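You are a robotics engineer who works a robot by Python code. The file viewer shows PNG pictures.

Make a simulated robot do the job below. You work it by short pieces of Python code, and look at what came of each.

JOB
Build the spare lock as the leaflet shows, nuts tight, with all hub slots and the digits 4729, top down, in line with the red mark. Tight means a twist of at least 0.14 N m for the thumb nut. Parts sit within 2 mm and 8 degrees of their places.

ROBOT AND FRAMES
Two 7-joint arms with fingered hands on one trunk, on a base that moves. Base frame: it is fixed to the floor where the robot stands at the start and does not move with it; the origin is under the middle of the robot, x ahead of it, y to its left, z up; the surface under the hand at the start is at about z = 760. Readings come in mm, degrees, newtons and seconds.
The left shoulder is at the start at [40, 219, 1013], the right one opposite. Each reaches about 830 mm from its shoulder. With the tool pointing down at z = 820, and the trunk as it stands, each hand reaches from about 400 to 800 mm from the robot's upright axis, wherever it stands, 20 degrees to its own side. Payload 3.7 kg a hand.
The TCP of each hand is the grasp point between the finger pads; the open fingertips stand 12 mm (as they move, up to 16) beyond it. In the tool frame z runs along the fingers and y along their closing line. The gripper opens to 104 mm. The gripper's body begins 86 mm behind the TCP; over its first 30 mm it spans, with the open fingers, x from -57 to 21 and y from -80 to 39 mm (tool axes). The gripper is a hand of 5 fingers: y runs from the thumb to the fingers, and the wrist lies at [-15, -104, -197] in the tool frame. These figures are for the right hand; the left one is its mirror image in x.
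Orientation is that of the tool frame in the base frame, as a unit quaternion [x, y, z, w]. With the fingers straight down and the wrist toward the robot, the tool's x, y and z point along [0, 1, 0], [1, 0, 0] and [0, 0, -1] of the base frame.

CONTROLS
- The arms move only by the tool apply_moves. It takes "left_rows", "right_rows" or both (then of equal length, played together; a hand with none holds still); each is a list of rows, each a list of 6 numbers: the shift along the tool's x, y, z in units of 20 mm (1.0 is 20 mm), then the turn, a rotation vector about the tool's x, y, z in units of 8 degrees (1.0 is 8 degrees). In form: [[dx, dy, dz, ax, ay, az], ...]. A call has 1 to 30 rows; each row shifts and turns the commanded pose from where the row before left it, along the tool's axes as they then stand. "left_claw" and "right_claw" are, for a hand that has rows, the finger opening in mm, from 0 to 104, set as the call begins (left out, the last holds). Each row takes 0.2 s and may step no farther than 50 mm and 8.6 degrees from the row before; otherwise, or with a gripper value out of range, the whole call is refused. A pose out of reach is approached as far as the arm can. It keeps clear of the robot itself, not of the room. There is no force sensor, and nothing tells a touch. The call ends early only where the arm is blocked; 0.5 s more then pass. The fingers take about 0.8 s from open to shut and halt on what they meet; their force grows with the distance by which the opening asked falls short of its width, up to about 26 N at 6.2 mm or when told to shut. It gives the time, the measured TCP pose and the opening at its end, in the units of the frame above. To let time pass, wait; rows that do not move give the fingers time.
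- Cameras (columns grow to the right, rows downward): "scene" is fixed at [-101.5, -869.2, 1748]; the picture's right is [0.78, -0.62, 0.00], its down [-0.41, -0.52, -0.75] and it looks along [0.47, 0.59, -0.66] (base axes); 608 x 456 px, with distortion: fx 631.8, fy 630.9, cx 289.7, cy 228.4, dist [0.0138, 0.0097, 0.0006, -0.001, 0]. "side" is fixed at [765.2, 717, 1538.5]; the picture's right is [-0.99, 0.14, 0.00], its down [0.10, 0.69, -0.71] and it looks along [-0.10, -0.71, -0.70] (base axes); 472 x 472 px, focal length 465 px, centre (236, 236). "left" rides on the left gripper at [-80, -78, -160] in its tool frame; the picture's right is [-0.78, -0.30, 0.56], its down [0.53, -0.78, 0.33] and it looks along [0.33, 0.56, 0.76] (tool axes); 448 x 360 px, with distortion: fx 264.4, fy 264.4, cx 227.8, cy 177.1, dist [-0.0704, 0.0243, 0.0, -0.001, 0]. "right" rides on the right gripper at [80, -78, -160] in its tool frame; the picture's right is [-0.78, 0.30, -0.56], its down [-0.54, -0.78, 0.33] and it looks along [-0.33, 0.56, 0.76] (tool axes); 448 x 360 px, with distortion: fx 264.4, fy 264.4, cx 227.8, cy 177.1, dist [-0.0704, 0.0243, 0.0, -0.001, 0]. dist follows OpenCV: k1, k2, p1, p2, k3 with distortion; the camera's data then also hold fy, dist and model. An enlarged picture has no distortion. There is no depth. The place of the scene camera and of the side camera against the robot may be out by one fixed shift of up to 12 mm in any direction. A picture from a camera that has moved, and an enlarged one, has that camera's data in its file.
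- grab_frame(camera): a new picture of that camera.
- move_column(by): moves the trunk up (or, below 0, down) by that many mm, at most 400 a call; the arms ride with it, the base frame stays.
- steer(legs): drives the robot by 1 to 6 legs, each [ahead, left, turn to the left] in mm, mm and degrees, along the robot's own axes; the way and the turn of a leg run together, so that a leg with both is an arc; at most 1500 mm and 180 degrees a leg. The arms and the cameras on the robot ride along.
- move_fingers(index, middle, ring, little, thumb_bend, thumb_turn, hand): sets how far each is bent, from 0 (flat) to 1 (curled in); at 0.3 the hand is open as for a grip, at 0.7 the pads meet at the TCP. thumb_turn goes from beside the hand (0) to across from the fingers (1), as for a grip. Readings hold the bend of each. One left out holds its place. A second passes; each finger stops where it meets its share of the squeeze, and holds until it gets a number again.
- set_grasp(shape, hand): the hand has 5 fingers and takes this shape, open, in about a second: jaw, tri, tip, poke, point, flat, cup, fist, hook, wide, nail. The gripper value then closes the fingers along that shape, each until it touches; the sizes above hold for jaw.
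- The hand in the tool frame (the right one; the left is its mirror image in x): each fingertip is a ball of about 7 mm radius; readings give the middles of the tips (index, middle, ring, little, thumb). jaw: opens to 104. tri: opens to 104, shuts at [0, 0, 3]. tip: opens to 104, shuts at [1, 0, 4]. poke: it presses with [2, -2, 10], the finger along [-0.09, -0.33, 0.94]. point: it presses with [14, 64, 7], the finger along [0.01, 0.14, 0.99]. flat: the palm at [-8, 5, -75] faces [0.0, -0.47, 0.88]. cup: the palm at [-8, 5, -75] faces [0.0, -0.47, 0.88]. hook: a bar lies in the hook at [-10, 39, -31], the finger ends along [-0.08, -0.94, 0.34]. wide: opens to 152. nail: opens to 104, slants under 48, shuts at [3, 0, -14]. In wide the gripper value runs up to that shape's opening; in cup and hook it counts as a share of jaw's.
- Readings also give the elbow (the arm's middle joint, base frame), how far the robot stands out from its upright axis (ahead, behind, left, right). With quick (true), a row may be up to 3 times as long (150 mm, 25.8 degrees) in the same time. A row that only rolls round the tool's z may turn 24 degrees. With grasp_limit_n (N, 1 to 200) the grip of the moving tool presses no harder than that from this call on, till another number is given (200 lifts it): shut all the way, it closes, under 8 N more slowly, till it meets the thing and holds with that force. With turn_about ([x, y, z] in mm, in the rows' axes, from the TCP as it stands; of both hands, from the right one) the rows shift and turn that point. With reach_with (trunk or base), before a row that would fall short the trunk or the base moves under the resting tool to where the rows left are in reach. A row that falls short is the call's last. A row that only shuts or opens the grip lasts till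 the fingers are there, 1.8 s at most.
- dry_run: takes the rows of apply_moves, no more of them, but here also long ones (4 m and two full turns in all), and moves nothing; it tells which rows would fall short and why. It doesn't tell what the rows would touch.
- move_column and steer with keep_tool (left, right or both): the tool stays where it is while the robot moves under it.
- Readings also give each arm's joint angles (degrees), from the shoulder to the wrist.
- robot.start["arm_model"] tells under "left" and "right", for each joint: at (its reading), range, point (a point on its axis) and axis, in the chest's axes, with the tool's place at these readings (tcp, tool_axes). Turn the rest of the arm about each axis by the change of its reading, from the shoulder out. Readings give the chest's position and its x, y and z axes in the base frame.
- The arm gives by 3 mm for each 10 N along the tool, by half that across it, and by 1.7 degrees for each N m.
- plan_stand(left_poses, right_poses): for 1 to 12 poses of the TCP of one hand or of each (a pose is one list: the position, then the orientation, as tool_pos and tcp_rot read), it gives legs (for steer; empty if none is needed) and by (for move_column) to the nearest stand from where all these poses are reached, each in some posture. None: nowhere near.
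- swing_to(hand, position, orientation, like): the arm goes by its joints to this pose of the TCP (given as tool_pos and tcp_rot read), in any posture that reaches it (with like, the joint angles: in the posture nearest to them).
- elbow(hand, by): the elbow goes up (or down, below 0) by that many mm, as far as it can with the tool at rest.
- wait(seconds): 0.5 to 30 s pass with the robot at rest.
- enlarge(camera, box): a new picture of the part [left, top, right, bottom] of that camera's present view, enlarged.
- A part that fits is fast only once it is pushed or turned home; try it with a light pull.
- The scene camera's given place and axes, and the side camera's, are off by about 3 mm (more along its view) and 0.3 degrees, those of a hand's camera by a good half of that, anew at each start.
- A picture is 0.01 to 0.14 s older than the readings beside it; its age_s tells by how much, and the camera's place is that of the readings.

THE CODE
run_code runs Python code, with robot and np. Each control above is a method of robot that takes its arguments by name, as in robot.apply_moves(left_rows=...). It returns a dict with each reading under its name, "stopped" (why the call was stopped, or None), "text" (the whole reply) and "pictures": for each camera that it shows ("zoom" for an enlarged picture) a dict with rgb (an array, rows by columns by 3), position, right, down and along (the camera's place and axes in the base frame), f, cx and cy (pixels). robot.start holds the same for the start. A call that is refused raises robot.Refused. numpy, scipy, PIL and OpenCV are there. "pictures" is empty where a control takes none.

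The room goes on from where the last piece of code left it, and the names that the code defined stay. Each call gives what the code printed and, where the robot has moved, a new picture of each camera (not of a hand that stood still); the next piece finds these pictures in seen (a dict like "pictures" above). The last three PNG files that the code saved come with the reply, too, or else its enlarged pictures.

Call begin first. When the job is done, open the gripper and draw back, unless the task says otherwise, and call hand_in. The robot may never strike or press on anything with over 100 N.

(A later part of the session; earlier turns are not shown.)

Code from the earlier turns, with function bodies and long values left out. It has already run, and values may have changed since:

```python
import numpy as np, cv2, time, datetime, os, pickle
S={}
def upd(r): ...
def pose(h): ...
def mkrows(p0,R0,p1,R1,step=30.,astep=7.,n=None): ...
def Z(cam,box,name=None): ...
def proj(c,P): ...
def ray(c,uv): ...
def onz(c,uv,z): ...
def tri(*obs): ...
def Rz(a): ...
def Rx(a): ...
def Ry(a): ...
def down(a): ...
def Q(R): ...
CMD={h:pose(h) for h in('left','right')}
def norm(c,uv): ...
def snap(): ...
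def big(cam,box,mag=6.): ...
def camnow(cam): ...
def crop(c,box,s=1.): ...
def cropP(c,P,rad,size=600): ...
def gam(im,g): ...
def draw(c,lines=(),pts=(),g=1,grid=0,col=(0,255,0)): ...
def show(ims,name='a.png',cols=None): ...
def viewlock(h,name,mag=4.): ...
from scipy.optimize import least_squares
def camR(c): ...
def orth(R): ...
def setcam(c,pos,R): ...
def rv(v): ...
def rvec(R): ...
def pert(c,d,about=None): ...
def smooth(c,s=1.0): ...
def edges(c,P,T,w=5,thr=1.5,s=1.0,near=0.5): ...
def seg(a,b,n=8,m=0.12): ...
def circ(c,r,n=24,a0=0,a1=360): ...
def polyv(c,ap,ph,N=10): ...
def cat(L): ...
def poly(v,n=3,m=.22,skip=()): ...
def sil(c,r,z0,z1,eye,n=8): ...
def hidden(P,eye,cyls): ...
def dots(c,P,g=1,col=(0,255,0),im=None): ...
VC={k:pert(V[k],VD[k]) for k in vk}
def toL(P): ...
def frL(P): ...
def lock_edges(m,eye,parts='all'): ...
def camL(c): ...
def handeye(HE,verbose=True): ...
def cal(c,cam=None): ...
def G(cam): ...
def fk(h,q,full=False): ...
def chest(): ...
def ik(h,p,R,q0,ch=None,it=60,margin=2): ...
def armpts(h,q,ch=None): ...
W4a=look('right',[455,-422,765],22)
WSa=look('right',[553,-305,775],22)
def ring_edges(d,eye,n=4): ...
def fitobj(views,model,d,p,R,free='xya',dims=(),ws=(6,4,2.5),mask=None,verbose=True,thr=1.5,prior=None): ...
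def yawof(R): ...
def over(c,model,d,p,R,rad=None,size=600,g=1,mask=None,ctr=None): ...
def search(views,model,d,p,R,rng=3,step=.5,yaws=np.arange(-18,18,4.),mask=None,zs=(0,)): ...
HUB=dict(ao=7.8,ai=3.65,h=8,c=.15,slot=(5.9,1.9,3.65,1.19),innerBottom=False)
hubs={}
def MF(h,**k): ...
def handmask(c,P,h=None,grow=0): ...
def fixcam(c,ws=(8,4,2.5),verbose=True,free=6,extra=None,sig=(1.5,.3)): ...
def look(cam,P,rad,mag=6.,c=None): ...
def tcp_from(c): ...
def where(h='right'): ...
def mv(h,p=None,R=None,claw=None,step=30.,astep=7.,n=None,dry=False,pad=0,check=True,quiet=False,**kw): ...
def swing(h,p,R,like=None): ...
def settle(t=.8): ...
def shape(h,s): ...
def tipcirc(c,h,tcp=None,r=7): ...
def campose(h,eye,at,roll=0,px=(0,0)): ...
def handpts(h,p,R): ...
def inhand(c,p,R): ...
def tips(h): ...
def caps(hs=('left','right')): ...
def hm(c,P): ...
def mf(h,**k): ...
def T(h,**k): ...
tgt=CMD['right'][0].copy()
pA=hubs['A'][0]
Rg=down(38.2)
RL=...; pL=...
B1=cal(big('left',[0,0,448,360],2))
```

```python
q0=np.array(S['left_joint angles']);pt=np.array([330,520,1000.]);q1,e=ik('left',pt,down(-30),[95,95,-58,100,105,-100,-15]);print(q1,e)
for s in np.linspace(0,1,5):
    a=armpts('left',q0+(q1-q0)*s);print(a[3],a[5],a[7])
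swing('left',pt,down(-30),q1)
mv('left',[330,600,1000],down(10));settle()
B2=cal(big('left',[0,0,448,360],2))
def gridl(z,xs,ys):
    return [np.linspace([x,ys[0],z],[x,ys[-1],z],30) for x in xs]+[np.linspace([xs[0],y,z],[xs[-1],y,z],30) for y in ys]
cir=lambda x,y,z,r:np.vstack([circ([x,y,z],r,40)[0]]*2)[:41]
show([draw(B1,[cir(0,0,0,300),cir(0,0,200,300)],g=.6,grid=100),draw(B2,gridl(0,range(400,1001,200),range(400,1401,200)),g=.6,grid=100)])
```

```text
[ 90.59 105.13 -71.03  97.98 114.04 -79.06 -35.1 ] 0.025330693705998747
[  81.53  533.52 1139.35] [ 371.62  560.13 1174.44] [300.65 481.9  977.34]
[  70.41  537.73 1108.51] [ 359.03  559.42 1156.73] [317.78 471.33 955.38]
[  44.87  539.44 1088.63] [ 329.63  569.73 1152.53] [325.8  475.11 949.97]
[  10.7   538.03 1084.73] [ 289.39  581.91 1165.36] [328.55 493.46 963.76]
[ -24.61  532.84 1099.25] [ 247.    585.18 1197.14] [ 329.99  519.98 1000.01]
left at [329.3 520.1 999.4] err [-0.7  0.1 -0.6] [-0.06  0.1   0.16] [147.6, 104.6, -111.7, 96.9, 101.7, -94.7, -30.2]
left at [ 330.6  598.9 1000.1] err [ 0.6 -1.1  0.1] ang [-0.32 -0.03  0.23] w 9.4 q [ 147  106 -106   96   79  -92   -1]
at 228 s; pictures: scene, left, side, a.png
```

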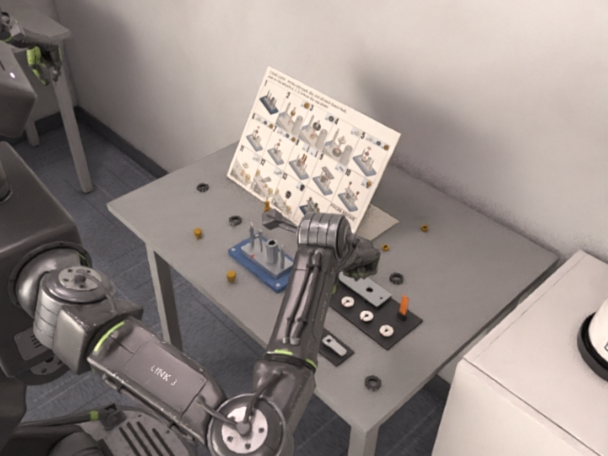

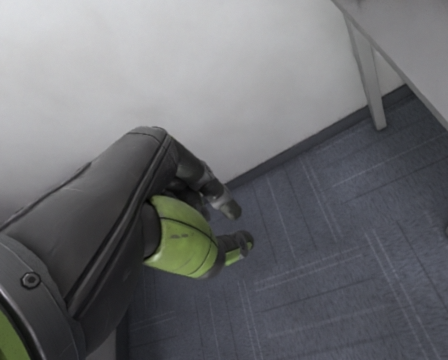

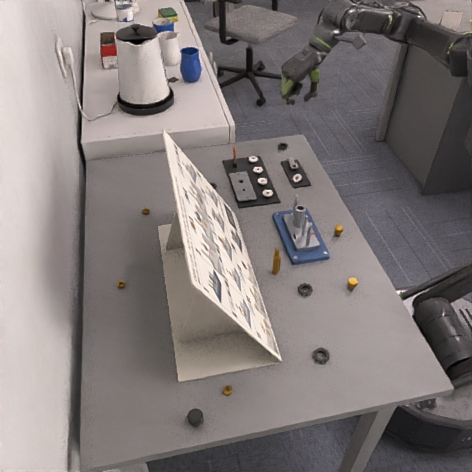

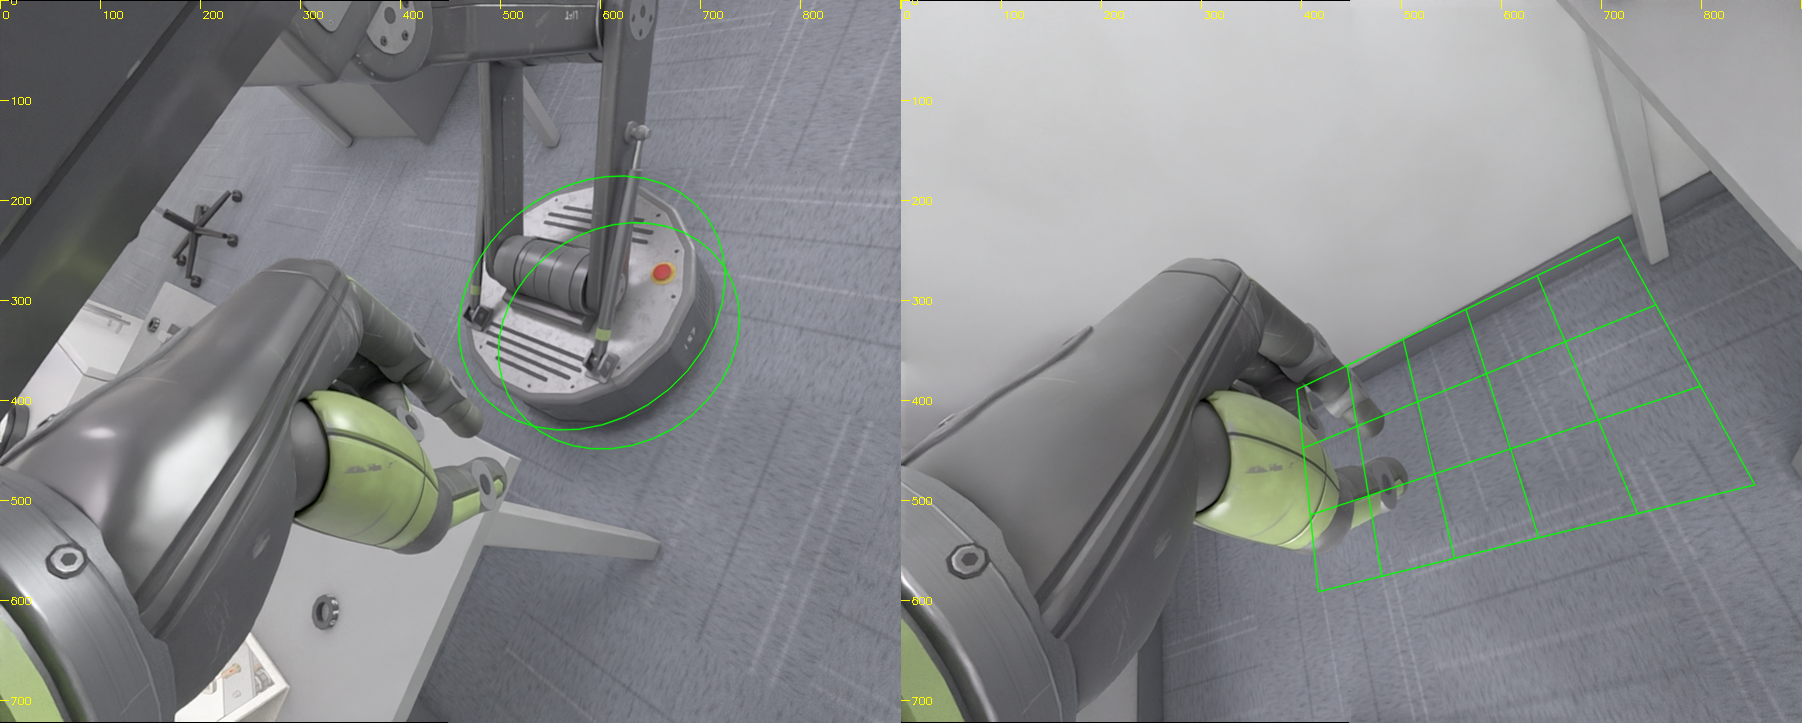

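```python
for u in[(390,28),(330,60),(260,70)]:
    o,d=ray(B1,u);print(u,o+d*(60-o[1])/d[1],o+d*(140-o[1])/d[1])
mv('left',[380,330,1000],down(-20))
def drive(*legs):
    r=upd(robot.steer(legs=[[float(v) for v in l] for l in legs]));settle(.8)
    for h in('left','right'):CMD[h]=pose(h)
    print('base',S['robot x, y, heading'],'stands',S['stands out'],'chest',S['chest position'],'L',S['left_tool_pos'],'R',S['right_tool_pos'])
    extra=[l for l in r['text'].split('\n') if l.split(':')[0] not in r and l.strip()]
    if extra:print('NOTE',extra)
drive([100,0,0])
mv('right',[pA[0]-30,pA[1]-40,880],Rg,claw=27)
mv('right',[pA[0],pA[1]-5,830],Rg);settle()
c=look('right',pA+[0,0,4],16)
p,R=search([c],ring_edges,HUB,pA,Rz(182.2),rng=4,yaws=[-6,-3,0,3,6],mask=hm)
p,R,d=fitobj([c],ring_edges,HUB,p,R,'xya',('ao','ai','h'),mask=hm)
show(over(c,ring_edges,d,p,R,16,700,mask=hm,g=.7))
```

```text
(390, 28) [-26.34  60.   877.12] [ 19.66 140.   916.49]
(330, 60) [ 50.05  60.   916.37] [ 84.54 140.   949.82]
(260, 70) [107.99  60.   968.26] [133.74 140.   993.89]
left at [379.5 328.9 998.5] err [-0.5 -1.1 -1.5] ang [0.19 0.13 0.05] w 9.4 q [ 138   88 -111  125   95  -76   19]
base [100.1, -1.5, 0.0] stands [510.0, 396.0, 602.0, 597.0] chest [100.5, 0.4, 1068.9] L [482.1, 326.8, 997.1] R [551.7, -329.0, 949.7]
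right at [ 705.8 -217.4  880.2] err [ 0.21 -0.05  0.2 ] ang [-0.2  -0.16 -0.15] w 26.0 q [ 72  42 -57  79  77 -71  -8]
right at [ 736.4 -182.3  827. ] err [ 0.81  0.05 -3.  ] ang [-0.15 -0.05 -0.05] w 26.0 q [ 70  34 -59  70  74 -66 -10]
p [ 736.15 -177.94  759.5 ] yaw -175.2 axis [ 0.   0.  57.3] {'ao': 8.16, 'ai': 4.03, 'h': 7.85} med 0.17 n 96 in 0.79
at 237 s; pictures: scene, right, left, side, a.png
```

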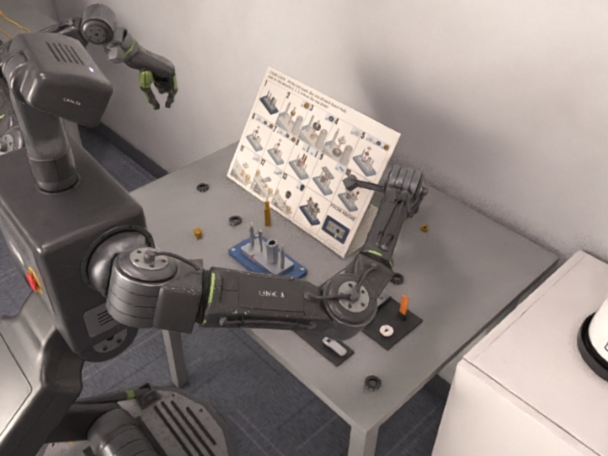

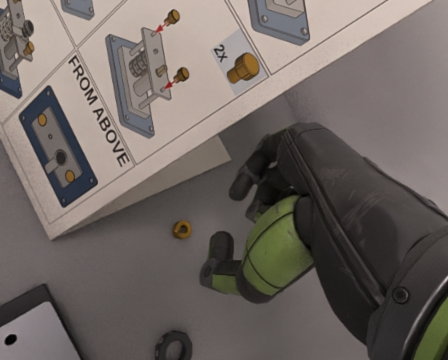

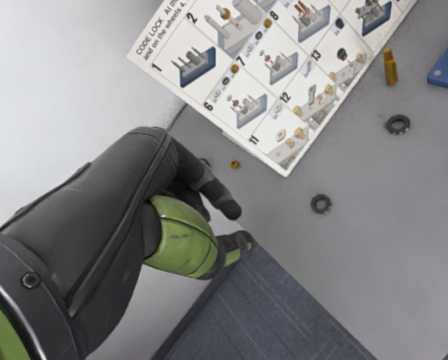

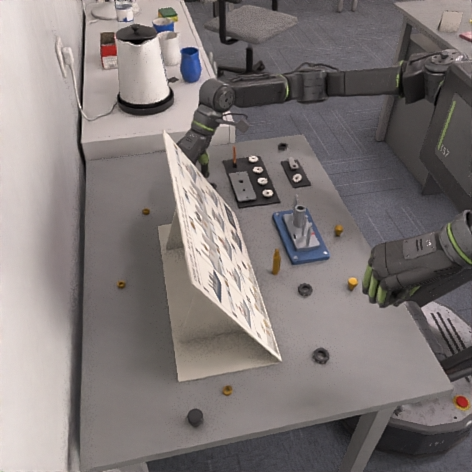

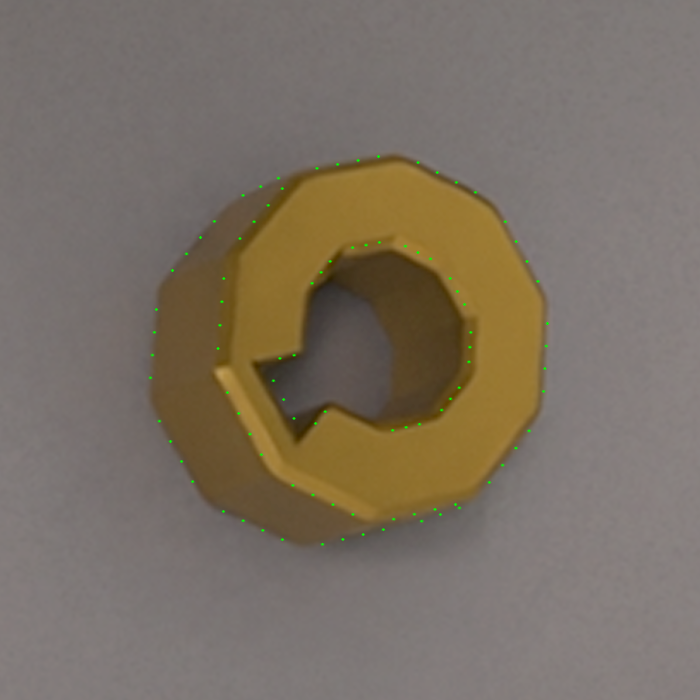

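```python
h9=r'''
def ring_edges(d,eye,n=3):
    """chamfered ten-sided ring; v: 1 outline, .5 crease, 0 hidden"""
    ao,ai,h,co,ci=d['ao'],d['ai'],d['h'],d['co'],d['ci']
    pr=np.array([[ao-co,0],[ao,co],[ao,h-co],[ao-co,h],[ai+ci,h],[ai,h-ci],[ai,ci],[ai+ci,0]])
    sn=np.array([[1,-1],[1,0],[1,1],[0,1],[-1,1],[-1,0],[-1,-1],[0,-1.]]);sn/=np.linalg.norm(sn,axis=1)[:,None]
    a=np.arange(10)*np.pi/5;N=np.c_[np.cos(a),np.sin(a),0*a];Tn=np.c_[-np.sin(a),np.cos(a),0*a];tt=np.tan(np.pi/10)
    s=np.linspace(-.6,.6,n)
    P=N[:,None,None,:]*pr[None,:,None,0,None]+Tn[:,None,None,:]*(pr[None,:,None,0,None]*tt*s[None,None,:,None]);P=P+np.array([0,0,1.])*pr[None,:,None,1,None]
    T=np.broadcast_to(Tn[:,None,None,:],P.shape)
    vr=N@eye-(ao+ai)/2;vv=np.c_[vr,np.full(10,eye[2]-h/2)];vv/=np.linalg.norm(vv,axis=1)[:,None]
    fc=vv@sn.T;f1=fc>0;f0=np.roll(f1,1,axis=1);ln=np.linalg.norm(np.roll(pr,-1,0)-pr,axis=1);wd=fc*ln;w0=np.roll(wd,1,axis=1)
    v=np.where(f1!=f0,1.,np.where(f1&f0&(np.minimum(wd,w0)>d.get('minw',.42)),.5,0.))
    v=np.repeat(v[:,:,None],n,2)
    for zz in(h-ci,h):
        q=P+(eye-P)*((zz-P[...,2])/(eye[2]-P[...,2]))[...,None];rr=(q@N.T).max(-1)
        low=np.zeros(v.shape,bool);low[:,6:]=True
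        v[low&(rr>ai+(ci if zz==h else 0)-.35)]=0
    if d.get('slot'): v[0,4:]=0;v[1,4:,0]=0;v[9,4:,-1]=0
    Ps=[P.reshape(-1,3)];Ts=[T.reshape(-1,3)];vs=[v.ravel()]
    fo=N@eye>ao;vo=polyv([0,0,0],ao,0)[:10];zz=co+(h-2*co)*np.array([.2,.5,.8])
    Ps.append((vo[:,None,:]+np.array([0,0,1.])*zz[None,:,None]).reshape(-1,3));Ts.append(np.tile([0,0,1.],(30,1)))
    vs.append(np.repeat(np.where(fo!=np.roll(fo,1),1.,np.where(fo&d.get('vcrease',True),.5,0)),3))
    if d.get('slot'):
        x1=d['slot'];x0=ai+ci
        for sg in(seg([x1,-x1*tt,h],[x1,x1*tt,h],4,.2),seg([x0,x0*tt,h],[x1,x1*tt,h],3,.25),seg([x0,-x0*tt,h],[x1,-x1*tt,h],3,.25)):
            Ps.append(sg[0]);Ts.append(sg[1]);vs.append(np.ones(len(sg[0])))
    return np.vstack(Ps),np.vstack(Ts),np.concatenate(vs)
def fitobj(views,model,d,p,R,free='xya',dims=(),ws=(6,3.5,2,2),mask=None,verbose=True,thr=1.0,prior=None,wv=None):
    p=np.array(p,float);R=R.copy();d=dict(d);mask=mask or hm
    idx=[i for i,k in enumerate('xyztta') if k in free];ctr=np.array([0,0,d.get('h',0)/2]);wv=wv or [1]*len(views)
    for w in ws:
        obs=[]
        for c,k in zip(views,wv):
            eye=R.T@(c['position']-p);P,T,v=model(d,eye);Pw=P@R.T+p
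            ppm=c['f']/np.linalg.norm(eye)
            v=(v>(.7 if (w>2.2 or ppm<5) else .2))&mask(c,Pw);i=np.where(v)[0]
            if len(i)==0:continue
            u,n,wt=edges(c,Pw[i],T[i]@R.T,w=max(2,w*min(1,ppm/5)),thr=thr);j=wt>0;obs.append((c,eye,i[j],u[j],n[j],wt[j]*k))
        def un(x):
            e=np.zeros(6);e[idx]=x[:len(idx)];dd=dict(d)
            for k,v in zip(dims,x[len(idx):]):dd[k]=d[k]+v
            RR=rv(e[3:])@R
            return p+e[:3]+R@ctr-RR@ctr,RR,dd
        P0=[model(d,o[1])[0][o[2]] for o in obs]
        def res(x):
            pp,RR,dd=un(x);o=[]
            for (c,eye,i,u,n,wt),P in zip(obs,P0):
                if dims:P=model(dd,eye)[0][i]
                if len(i):o.append(((np.atleast_2d(proj(c,P@RR.T+pp))-u)*n).sum(1)*wt)
            o.append(x*0.02)
            if prior:o.append(prior(pp,RR))
            return np.concatenate(o)
        s=least_squares(res,np.zeros(len(idx)+len(dims)),loss='cauchy',f_scale=max(.5,w/4))
        p,R,d=un(s.x)
    try:sd=np.sqrt(np.diag(np.linalg.inv(s.jac.T@s.jac)))*.5
    except Exception:sd=None
    if verbose:print('p',p,'yaw %.1f'%yawof(R),'tilt',R[:2,2]*57.3,{k:round(float(d[k]),2) for k in dims},'med %.2f'%np.median(abs(s.fun)),'n',[len(o[2]) for o in obs],'in %.2f'%np.mean(abs(s.fun)<.8),'sd',sd)
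    return p,R,d
def over(c,model,d,p,R,rad=None,size=600,g=.7,mask=None,ctr=None):
    ctr=p+R@[0,0,d.get('h',0)/2] if ctr is None else ctr;mask=mask or hm
    cc=cropP(c,ctr,rad,size) if rad else c
    P,T,v=model(d,R.T@(c['position']-p));Pw=P@R.T+p;v=v*mask(c,Pw)
    im=dots(cc,Pw[v>.7],g) if (v>.7).any() else gam(cc['rgb'],g)
    k=(v>.2)&(v<.7)
    return dots(cc,Pw[k],col=(255,80,255),im=im) if k.any() else im
_search=search
def search(views,model,d,p,R,mask=None,**k):
    def m2(d,eye):
        P,T,v=model(d,eye);return P,T,v>.7
    return _search(views,m2,d,p,R,mask=mask or hm,**k)
'''
open('h9.py','w').write(h9);exec(h9)
HUB=dict(ao=8.0,ai=3.8,h=8,co=.5,ci=.5,slot=6.5)
p[2]=760
p,R,d=fitobj([c],ring_edges,HUB,p,R,'xya',('ao','ai','h','co','ci','slot'))
im1=over(c,ring_edges,d,p,R,13,620)
WH=dict(ao=14.4,ai=8.15,h=8,co=.5,ci=.5,vcrease=False)
pw,Rw,dw=fitobj([W4a],ring_edges,WH,[456.5,-421.6,760],Rz(136),'xya',('ao','ai','h','co','ci'))
im2=over(W4a,ring_edges,dw,pw,Rw,22,620)
WS=dict(ao=12.4,ai=3.7,h=3.6,co=.4,ci=.4,slot=6.2)
ps,Rs,ds=fitobj([WSa],ring_edges,WS,[552.74,-305,772.7],Rz(184.5),'xya',('ao','ai','h','co','ci','slot'))
show([im1,im2,over(WSa,ring_edges,ds,ps,Rs,17,620,g=1)])
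```

```text
p [ 735.84 -177.88  760.  ] yaw -175.0 tilt [0. 0.] {'ao': 7.96, 'ai': 4.24, 'h': 7.93, 'co': 0.11, 'ci': -0.51, 'slot': 6.4} med 0.19 n [100] in 0.92 sd [0.04 0.02 0.38 0.04 0.02 0.1  0.12 0.04 0.05]
p [ 456.59 -421.34  760.  ] yaw 136.2 tilt [0. 0.] {'ao': 14.38, 'ai': 8.22, 'h': 7.88, 'co': 0.47, 'ci': 0.69} med 0.16 n [64] in 0.94 sd [ 1.83  4.55  0.44  0.53  0.31 19.93 10.09 10.08]
p [ 553.02 -305.    772.7 ] yaw -175.9 tilt [0. 0.] {'ao': 12.47, 'ai': 3.77, 'h': 2.74, 'co': -0.12, 'ci': 0.02, 'slot': 6.07} med 0.19 n [101] in 0.94 sd [0.05 0.02 0.31 0.03 0.03 0.1  0.11 0.04 0.07]
at 237 s; pictures: a.png
```

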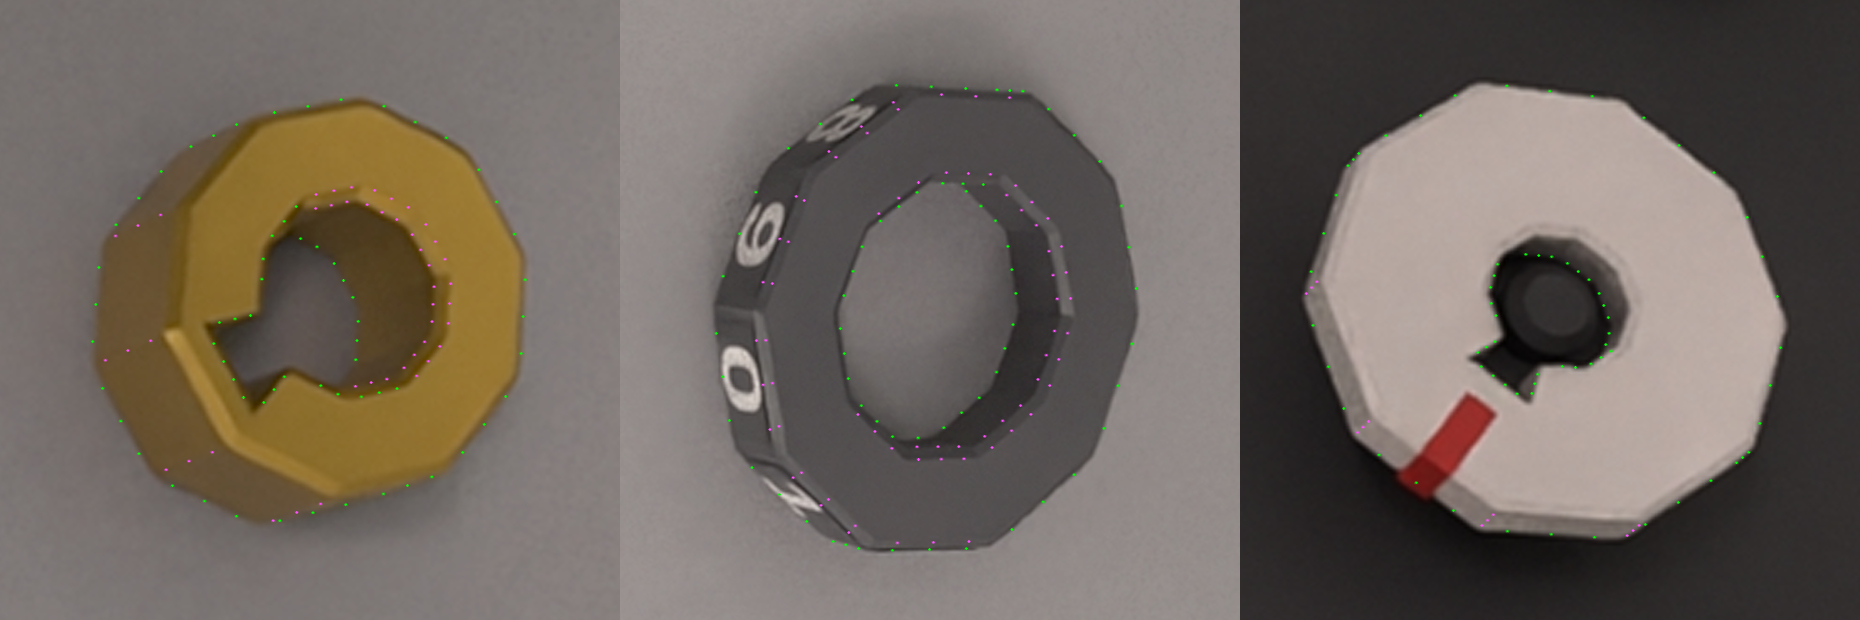

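```python
HUB=dict(ao=8.0,ai=3.75,h=8,co=.5,ci=.5,slot=6.45,minw=.35)
p,R,d=fitobj([c],ring_edges,HUB,p,R,'xya',('ao','ai','h','slot'),ws=(4,2,2,2))
im1=over(c,ring_edges,d,p,R,13,620)
def npick(h,model,d,p,R,k,gap,zt=752.5,lim=5,lift=16,zhover=764,dx=1.8):
    """nail pick of a ring on the table; the tool's yaw is the ring's yaw + k"""
    sx=1 if h=='right' else -1
    Rg=down(yawof(R)+k)
    if abs(S[h+'_width']-gap)>2.5: mv(h,claw=gap,grasp_limit_n=200,quiet=True)
    tg=np.r_[p[:2]-(Rg@[dx*sx,-.5,0])[:2],zhover+12]
    mv(h,tg,Rg,step=12,quiet=True);settle()
    c=look(h,p+[0,0,4],d['ao']+5)
    p,R=search([c],model,d,p,R,rng=3,yaws=[-4,-2,0,2,4]);p,R,_=fitobj([c],model,d,p,R,'xyza',prior=lambda pp,RR:np.array([(pp[2]-760.3)*.7]))
    tp,tR=tcp_from(c);Rg=down(yawof(R)+k)
    off=p-tp-Rg@[dx*sx,-.5,0];tg=CMD[h][0]+[off[0],off[1],0];print('off',off)
    tg[2]=757;mv(h,tg,Rg,step=6,quiet=True)
    tg[2]=zt;mv(h,tg,Rg,step=2.5);settle(.5);tips(h)
    mv(h,claw=0,grasp_limit_n=lim,quiet=True);settle(1.2);tips(h)
    c1=look(h,p+[0,0,4],d['ao']+5)
    mv(h,tg+[0,0,lift],step=8,quiet=True);settle();tips(h)
    return c1,held(h,model,d,np.array([dx*sx,0,-4.]),Rg.T@R)
def held(h,model,d,pt,Rt,rng=3):
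    tp,tR=pose(h);p=tp+tR@pt;R=tR@Rt
    c=look(h,p+R@[0,0,d['h']/2],d['ao']+5);tp,tR=tcp_from(c);p=tp+tR@pt;R=tR@Rt
    p,R=search([c],model,d,p,R,rng=rng,yaws=[-8,-4,0,4,8],zs=(-2,0,2))
    p,R,_=fitobj([c],model,d,p,R,'xyzta',ws=(8,5,3,2,2));pt,Rt=inhand(c,p,R)
    return c,p,R,pt,Rt
c1,(c2,p2,R2,ptA,RtA)=npick('right',ring_edges,HUB,p,R,-144,27)
show([im1,draw(cropP(c1,p+[0,0,4],16,620),g=.7),over(c2,ring_edges,HUB,p2,R2,16,620)])
```

```text
p [ 735.77 -177.89  760.  ] yaw -175.3 tilt [0. 0.] {'ao': 7.99, 'ai': 3.78, 'h': 8.45, 'slot': 6.57} med 0.15 n [138] in 0.93 sd [0.03 0.01 0.32 0.01 0.02 0.07 0.05]
p [ 735.33 -178.34  760.44] yaw -175.0 tilt [0. 0.] {} med 0.29 n [112] in 0.81 sd [0.19 0.02 0.3  0.36]
off [ -0.71   0.44 -15.02]
right at [ 737.9 -179.9  753.1] err [ 1.29 -1.41  0.6 ] ang [-0.2  -0.16 -0.27] w 26.2 q [ 64  32 -58  65  73 -59 -17]
w 26.3 index [1.6, 21.0, -13.8] thumb [1.8, -20.5, -14.7] bend [0.71, 0.93, 0.95, 0.96, 0.5, 1.0]
w 12.0 index [2.5, 12.5, -14.0] thumb [2.8, -15.1, -15.0] bend [0.74, 0.98, 1.0, 1.0, 0.5, 1.0]
w 11.5 index [2.5, 12.5, -14.0] thumb [2.8, -15.1, -15.0] bend [0.74, 1.0, 1.0, 1.0, 0.5, 1.0]
p [ 733.05 -175.79  776.61] yaw -176.2 tilt [2.59 1.88] {} med 0.34 n [107] in 0.88 sd [0.26 0.02 0.35 0.32 0.2  0.29]
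in tool: origin [ 4.14 -2.24 -8.09] axis tilt [ 0.28 -3.19] yaw vs tool 142.9
at 246 s; pictures: scene, right, side, a.png
```

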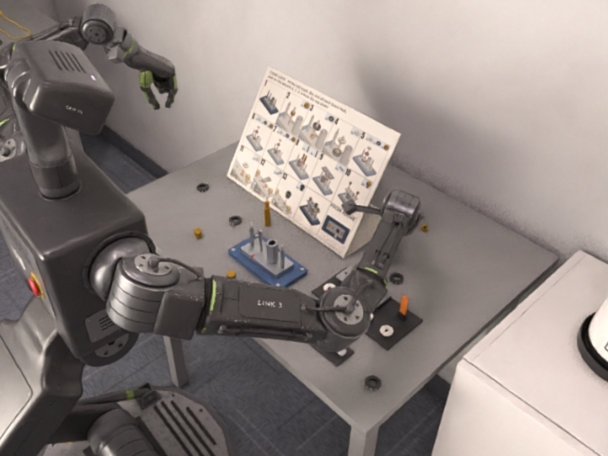

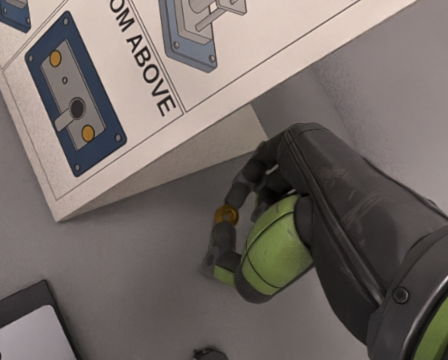

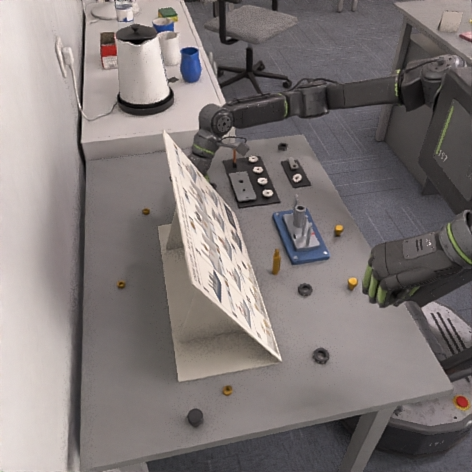

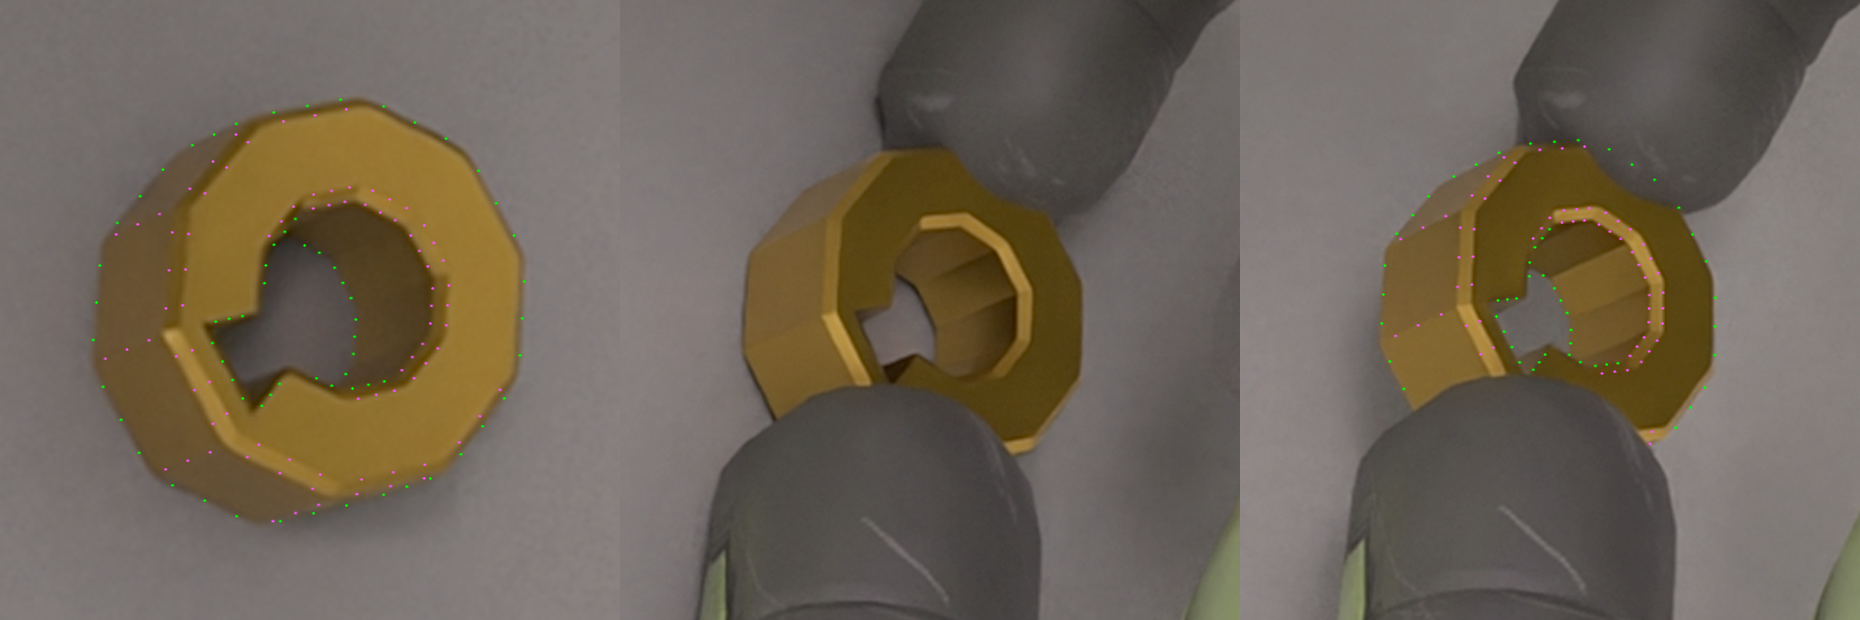

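```python
HUB.update(h=8.4,ai=3.78,slot=6.55)
mv('right',CMD['right'][0]+[0,-10,50],step=12)
mv('right',[690,-240,890]);mv('right',[560,-250,920],down(30))
drive([-100,0,0]);tips('right')
for eye in([-120,265,110],[-160,230,110]):
  for roll in(0,30,60,90,120):
    pL,RL=campose('left',frL(eye),frL([0,0,35]),roll,(22,-5))
    q,e=ik('left',pL,RL,[59,19,-47,87,128,-35,-29]);a=armpts('left',q)
    print(eye,roll,'tcpL',toL(pL),'minz',handpts('left',pL,RL)[:,2].min().round(),q.round(),round(e,1),'elbow',a[3],'wrist',a[5])
```

```text
right at [ 737.9 -188.8  817.4] err [ 1.29 -0.31 -1.1 ] ang [-0.26 -0.01 -0.27] w 10.9 q [ 71  34 -56  68  75 -68 -15]
right at [ 690.1 -239.5  891.8] err [0.1 0.5 1.8] ang [-0.2  -0.16 -0.27] w 10.9 q [ 74  44 -51  80  80 -78 -12]
right at [ 561.1 -248.2  920.8] err [1.1 1.8 0.8] ang [ 0.1  -0.06 -0.  ] w 10.9 q [ 70  63 -45 115  82 -83  17]
base [-1.6, 3.4, -0.1] stands [513.0, 417.0, 599.0, 571.0] chest [3.0, 0.4, 1017.9] L [383.0, 329.0, 996.3] R [463.1, -246.9, 920.0]
w 10.9 index [2.5, 12.5, -14.0] thumb [1.7, -16.1, -15.3] bend [0.74, 1.0, 1.0, 1.0, 0.5, 1.0]
[-120, 265, 110] 0 tcpL [  6.77 149.18  17.53] minz 760.0 [ 28.  55. -41. 106. 125. -21. -35.] 0.0 elbow [145.53 474.49 855.98] wrist [393.09 317.08 850.43]
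[-120, 265, 110] 30 tcpL [ 25.52 146.56  56.82] minz 789.0 [ 33.  52. -37. 105. 121. -29. -56.] 0.3 elbow [164.76 465.43 855.51] wrist [414.28 315.95 894.1 ]
[-120, 265, 110] 60 tcpL [ 24.11 134.09  98.59] minz 836.0 [ 37.  51. -35. 109. 115. -35. -74.] 0.0 elbow [180.67 461.26 862.25] wrist [414.3  302.09 940.83]
[-120, 265, 110] 90 tcpL [  2.91 115.14 131.65] minz 888.0 [ 40.  51. -34. 116. 106. -38. -90.] 0.3 elbow [189.02 461.19 869.98] wrist [392.43 279.37 977.97]
[-120, 265, 110] 120 tcpL [-32.4   94.76 147.14] minz 894.0 [  41.   52.  -35.  126.   96.  -41. -105.] 0.0 elbow [189.55 463.82 874.87] wrist [355.09 253.8  995.63]
[-160, 230, 110] 0 tcpL [-14.8  139.83  16.08] minz 758.0 [ 55.  66. -84. 119. 120.  13. -20.] 0.2 elbow [163.07 503.75 936.53] wrist [338.87 285.02 850.8 ]
[-160, 230, 110] 30 tcpL [  4.33 140.36  55.27] minz 788.0 [ 38.  62. -52. 118.  73.  -7.  -4.] 0.3 elbow [151.54 493.48 895.55] wrist [360.61 287.61 894.48]
[-160, 230, 110] 60 tcpL [  5.42 127.53  96.94] minz 835.0 [ 47.  62. -55. 121.  79. -12. -32.] 0.1 elbow [170.4  493.22 914.82] wrist [363.06 273.48 941.12]
[-160, 230, 110] 90 tcpL [-11.81 104.79 129.92] minz 887.0 [ 51.  59. -53. 127.  71. -22. -49.] 0.2 elbow [186.78 485.71 917.  ] wrist [346.07 247.01 978.2 ]
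[-160, 230, 110] 120 tcpL [-42.75  78.22 145.38] minz 894.0 [ 54.  56. -54. 135.  59. -32. -64.] 0.1 elbow [203.95 473.82 912.73] wrist [313.82 214.76 995.86]
at 253 s; pictures: scene, right, left, side
```

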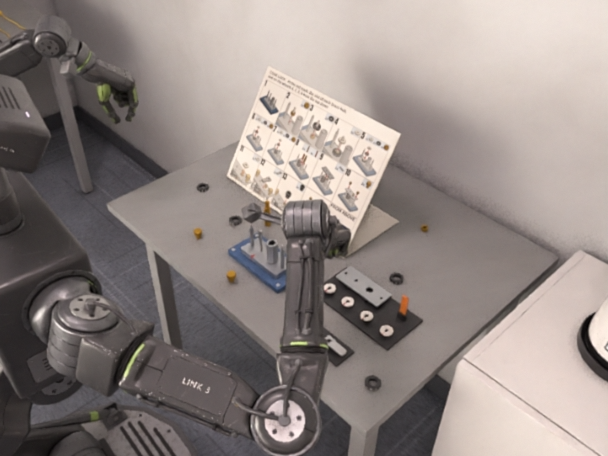

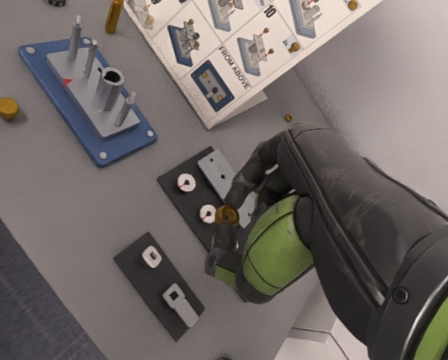

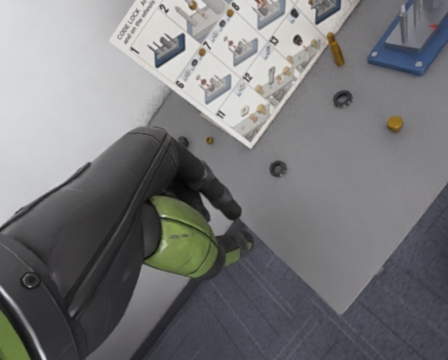

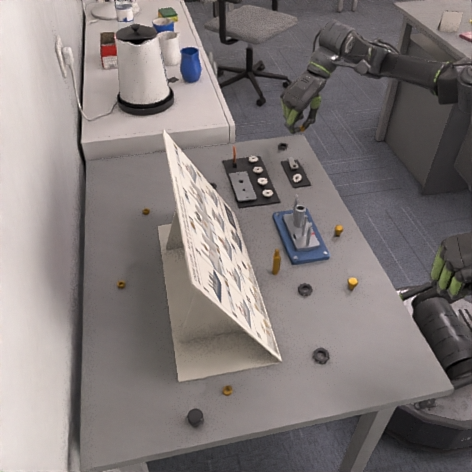

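```python
OBS=campose('left',frL([-120,265,110]),frL([0,0,35]),60,(22,-5))
shape('left','fist')
q0=np.array(S['left_joint angles']);pt=OBS[0]+[-40,120,100];q1,e=ik('left',pt,OBS[1],[37,55,-35,109,115,-35,-74]);print(q0,q1,e)
for s in np.linspace(0,1,5):
    a=armpts('left',q0+(q1-q0)*s);print(a[3],a[5],a[7])
mv('left',pt,OBS[1])
mv('left',OBS[0]+[0,0,40],OBS[1]);print(S['left_elbow'])
mv('left',*OBS);settle();print(S['left_elbow'])
cl=fixcam(look('left',frL([[0,30,0],[0,-70,60],[0,30,60],[-27,0,0]]),14))
show([dots(cl,cl['fixP']),draw(cropP(cl,frL([0,0,30]),36,800))])
```

```text
[ 138.8   83.7 -104.   119.4  100.6  -82.1   18.6] [ 32.4   70.09 -15.42 108.61 138.14 -47.83 -78.29] 0.07327787482020187
[  81.15  534.62 1054.9 ] [ 288.42  381.17 1194.85] [381.39 331.6  997.61]
[ 108.39  530.78 1047.63] [ 320.48  373.83 1175.99] [397.22 282.55 986.83]
[ 131.18  526.42 1020.72] [ 350.04  374.49 1143.65] [415.02 236.05 980.51]
[137.41 521.97 978.64] [ 370.57  389.54 1097.77] [437.89 210.81 981.46]
[118.86 517.65 932.4 ] [ 374.24  422.09 1040.77] [469.1  228.32 981.98]
left at [468.8 230.2 982. ] err [-0.36  1.88 -0.02] ang [-0.12 -0.16  0.01] w 0.0 q [ 75  83 -69 109 164 -40 -99]
left at [507.2 107.  923.7] err [-1.96 -1.32  1.68] ang [-0.12 -0.16  0.01] w 0.0 q [ 62  62 -61 111 136 -24 -82]
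[192.7, 492.1, 950.5]
left at [507.  109.5 884.7] err [-2.16  1.18  2.68] ang [-0.12  0.02  0.07] w 0.0 q [ 53  61 -57 110 138 -24 -90]
[185.0, 487.3, 922.2]
left fix [-0.99  0.79 -0.23 -0.06 -0.18 -0.01] n 179 med 0.24 in 0.78
at 263 s; pictures: scene, left, side, a.png
```

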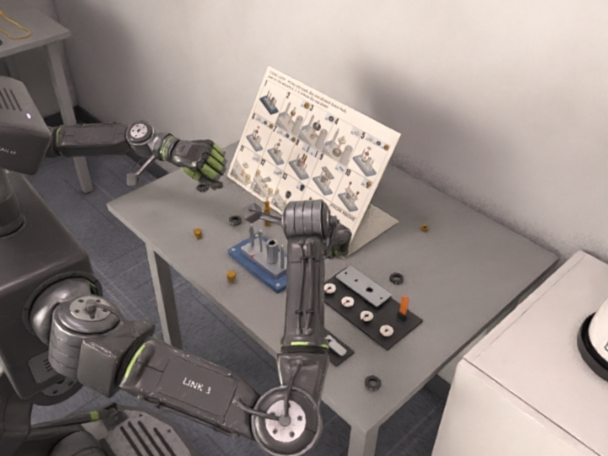

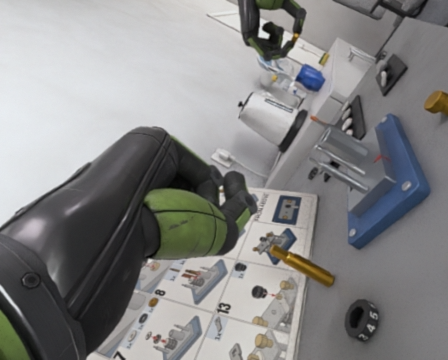

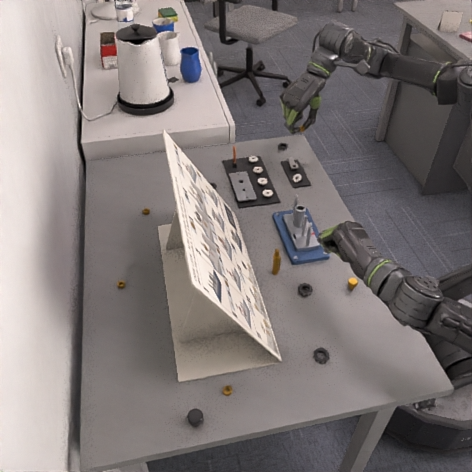

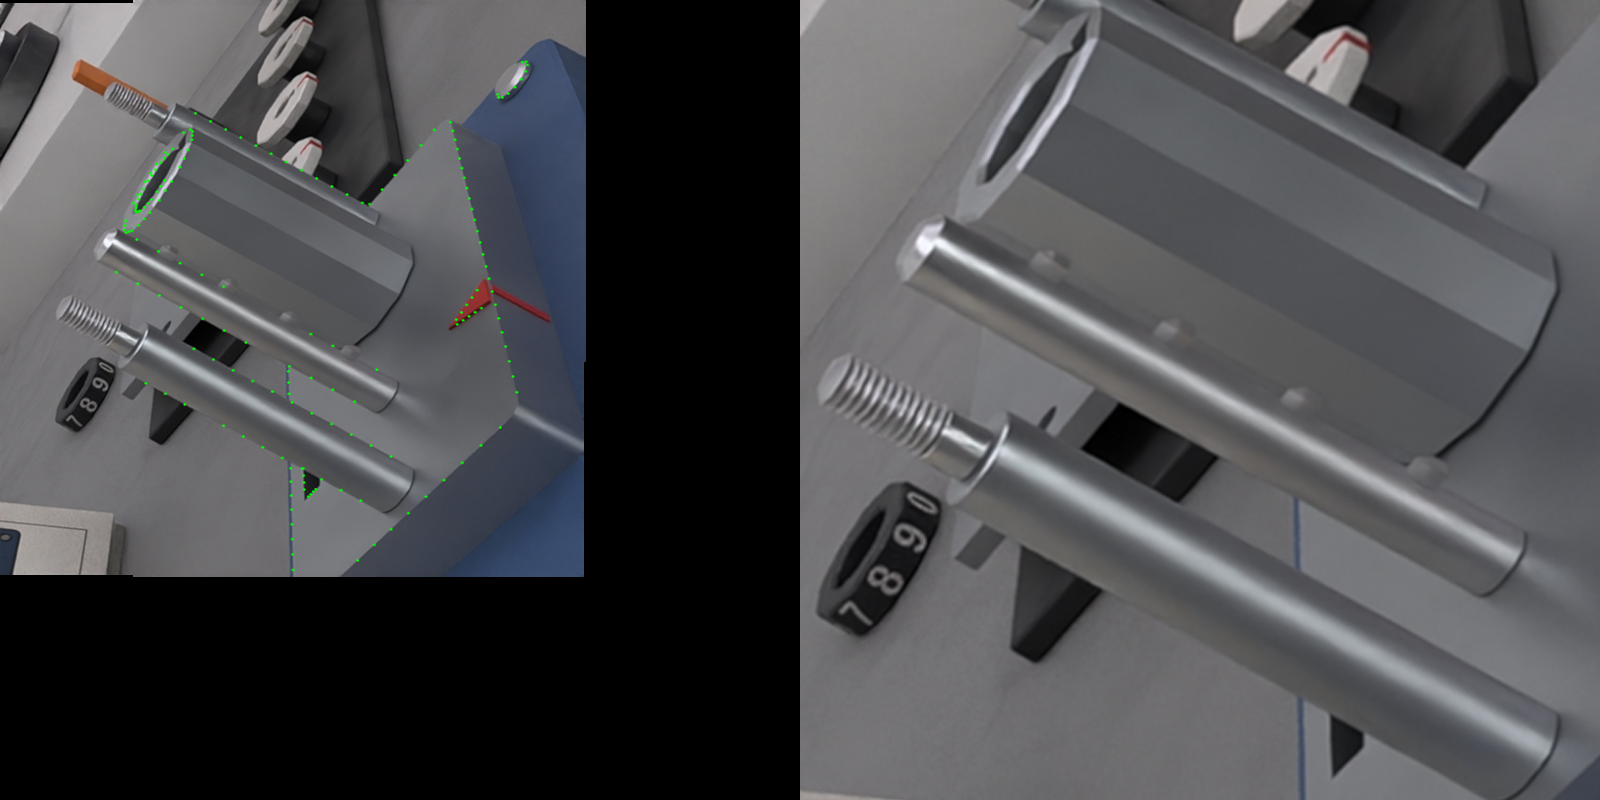

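```python
def upright(c,P,rad,size=700,asp=1.):
    al=np.array(P,float)-c['position'];D=np.linalg.norm(al);al/=D;rt=np.cross(al,[0,0,1.]);rt/=np.linalg.norm(rt);dn=np.cross(al,rt)
    Rn=np.array([rt,dn,al]).T;f=size/2*D/rad;W=int(size*asp)
    Kn=np.array([[f,0,W/2],[0,f,size/2],[0,0,1]]);K=np.array([[c['f'],0,c['cx']],[0,c['f'],c['cy']],[0,0,1]])
    Hh=K@camR(c).T@Rn@np.linalg.inv(Kn)
    o=setcam(c,c['position'],Rn);o.update(f=f,cx=W/2,cy=size/2,rgb=cv2.warpPerspective(c['rgb'],Hh,(W,size),flags=cv2.WARP_INVERSE_MAP|cv2.INTER_CUBIC));return o
def cropP(c,P,rad,size=600): return upright(c,P,rad,size)
u=upright(cl,frL([0,0,32]),38,1000,.8)
im=draw(u,[frL([[-8,0,z],[-11 if z%10 else -14,0,z]]) for z in range(0,62,2)]+[frL([[5,30,z],[7 if z%10 else 10,30,z]]) for z in range(48,68,2)])
im=cv2.convertScaleAbs(im,alpha=1.6,beta=-60)
u2=upright(VC['L4'],frL([0,0,32]),25,1000,.8)
show([im,cv2.convertScaleAbs(u2['rgb'],alpha=1.8,beta=-100)])
```

```text
at 263 s; pictures: a.png
```

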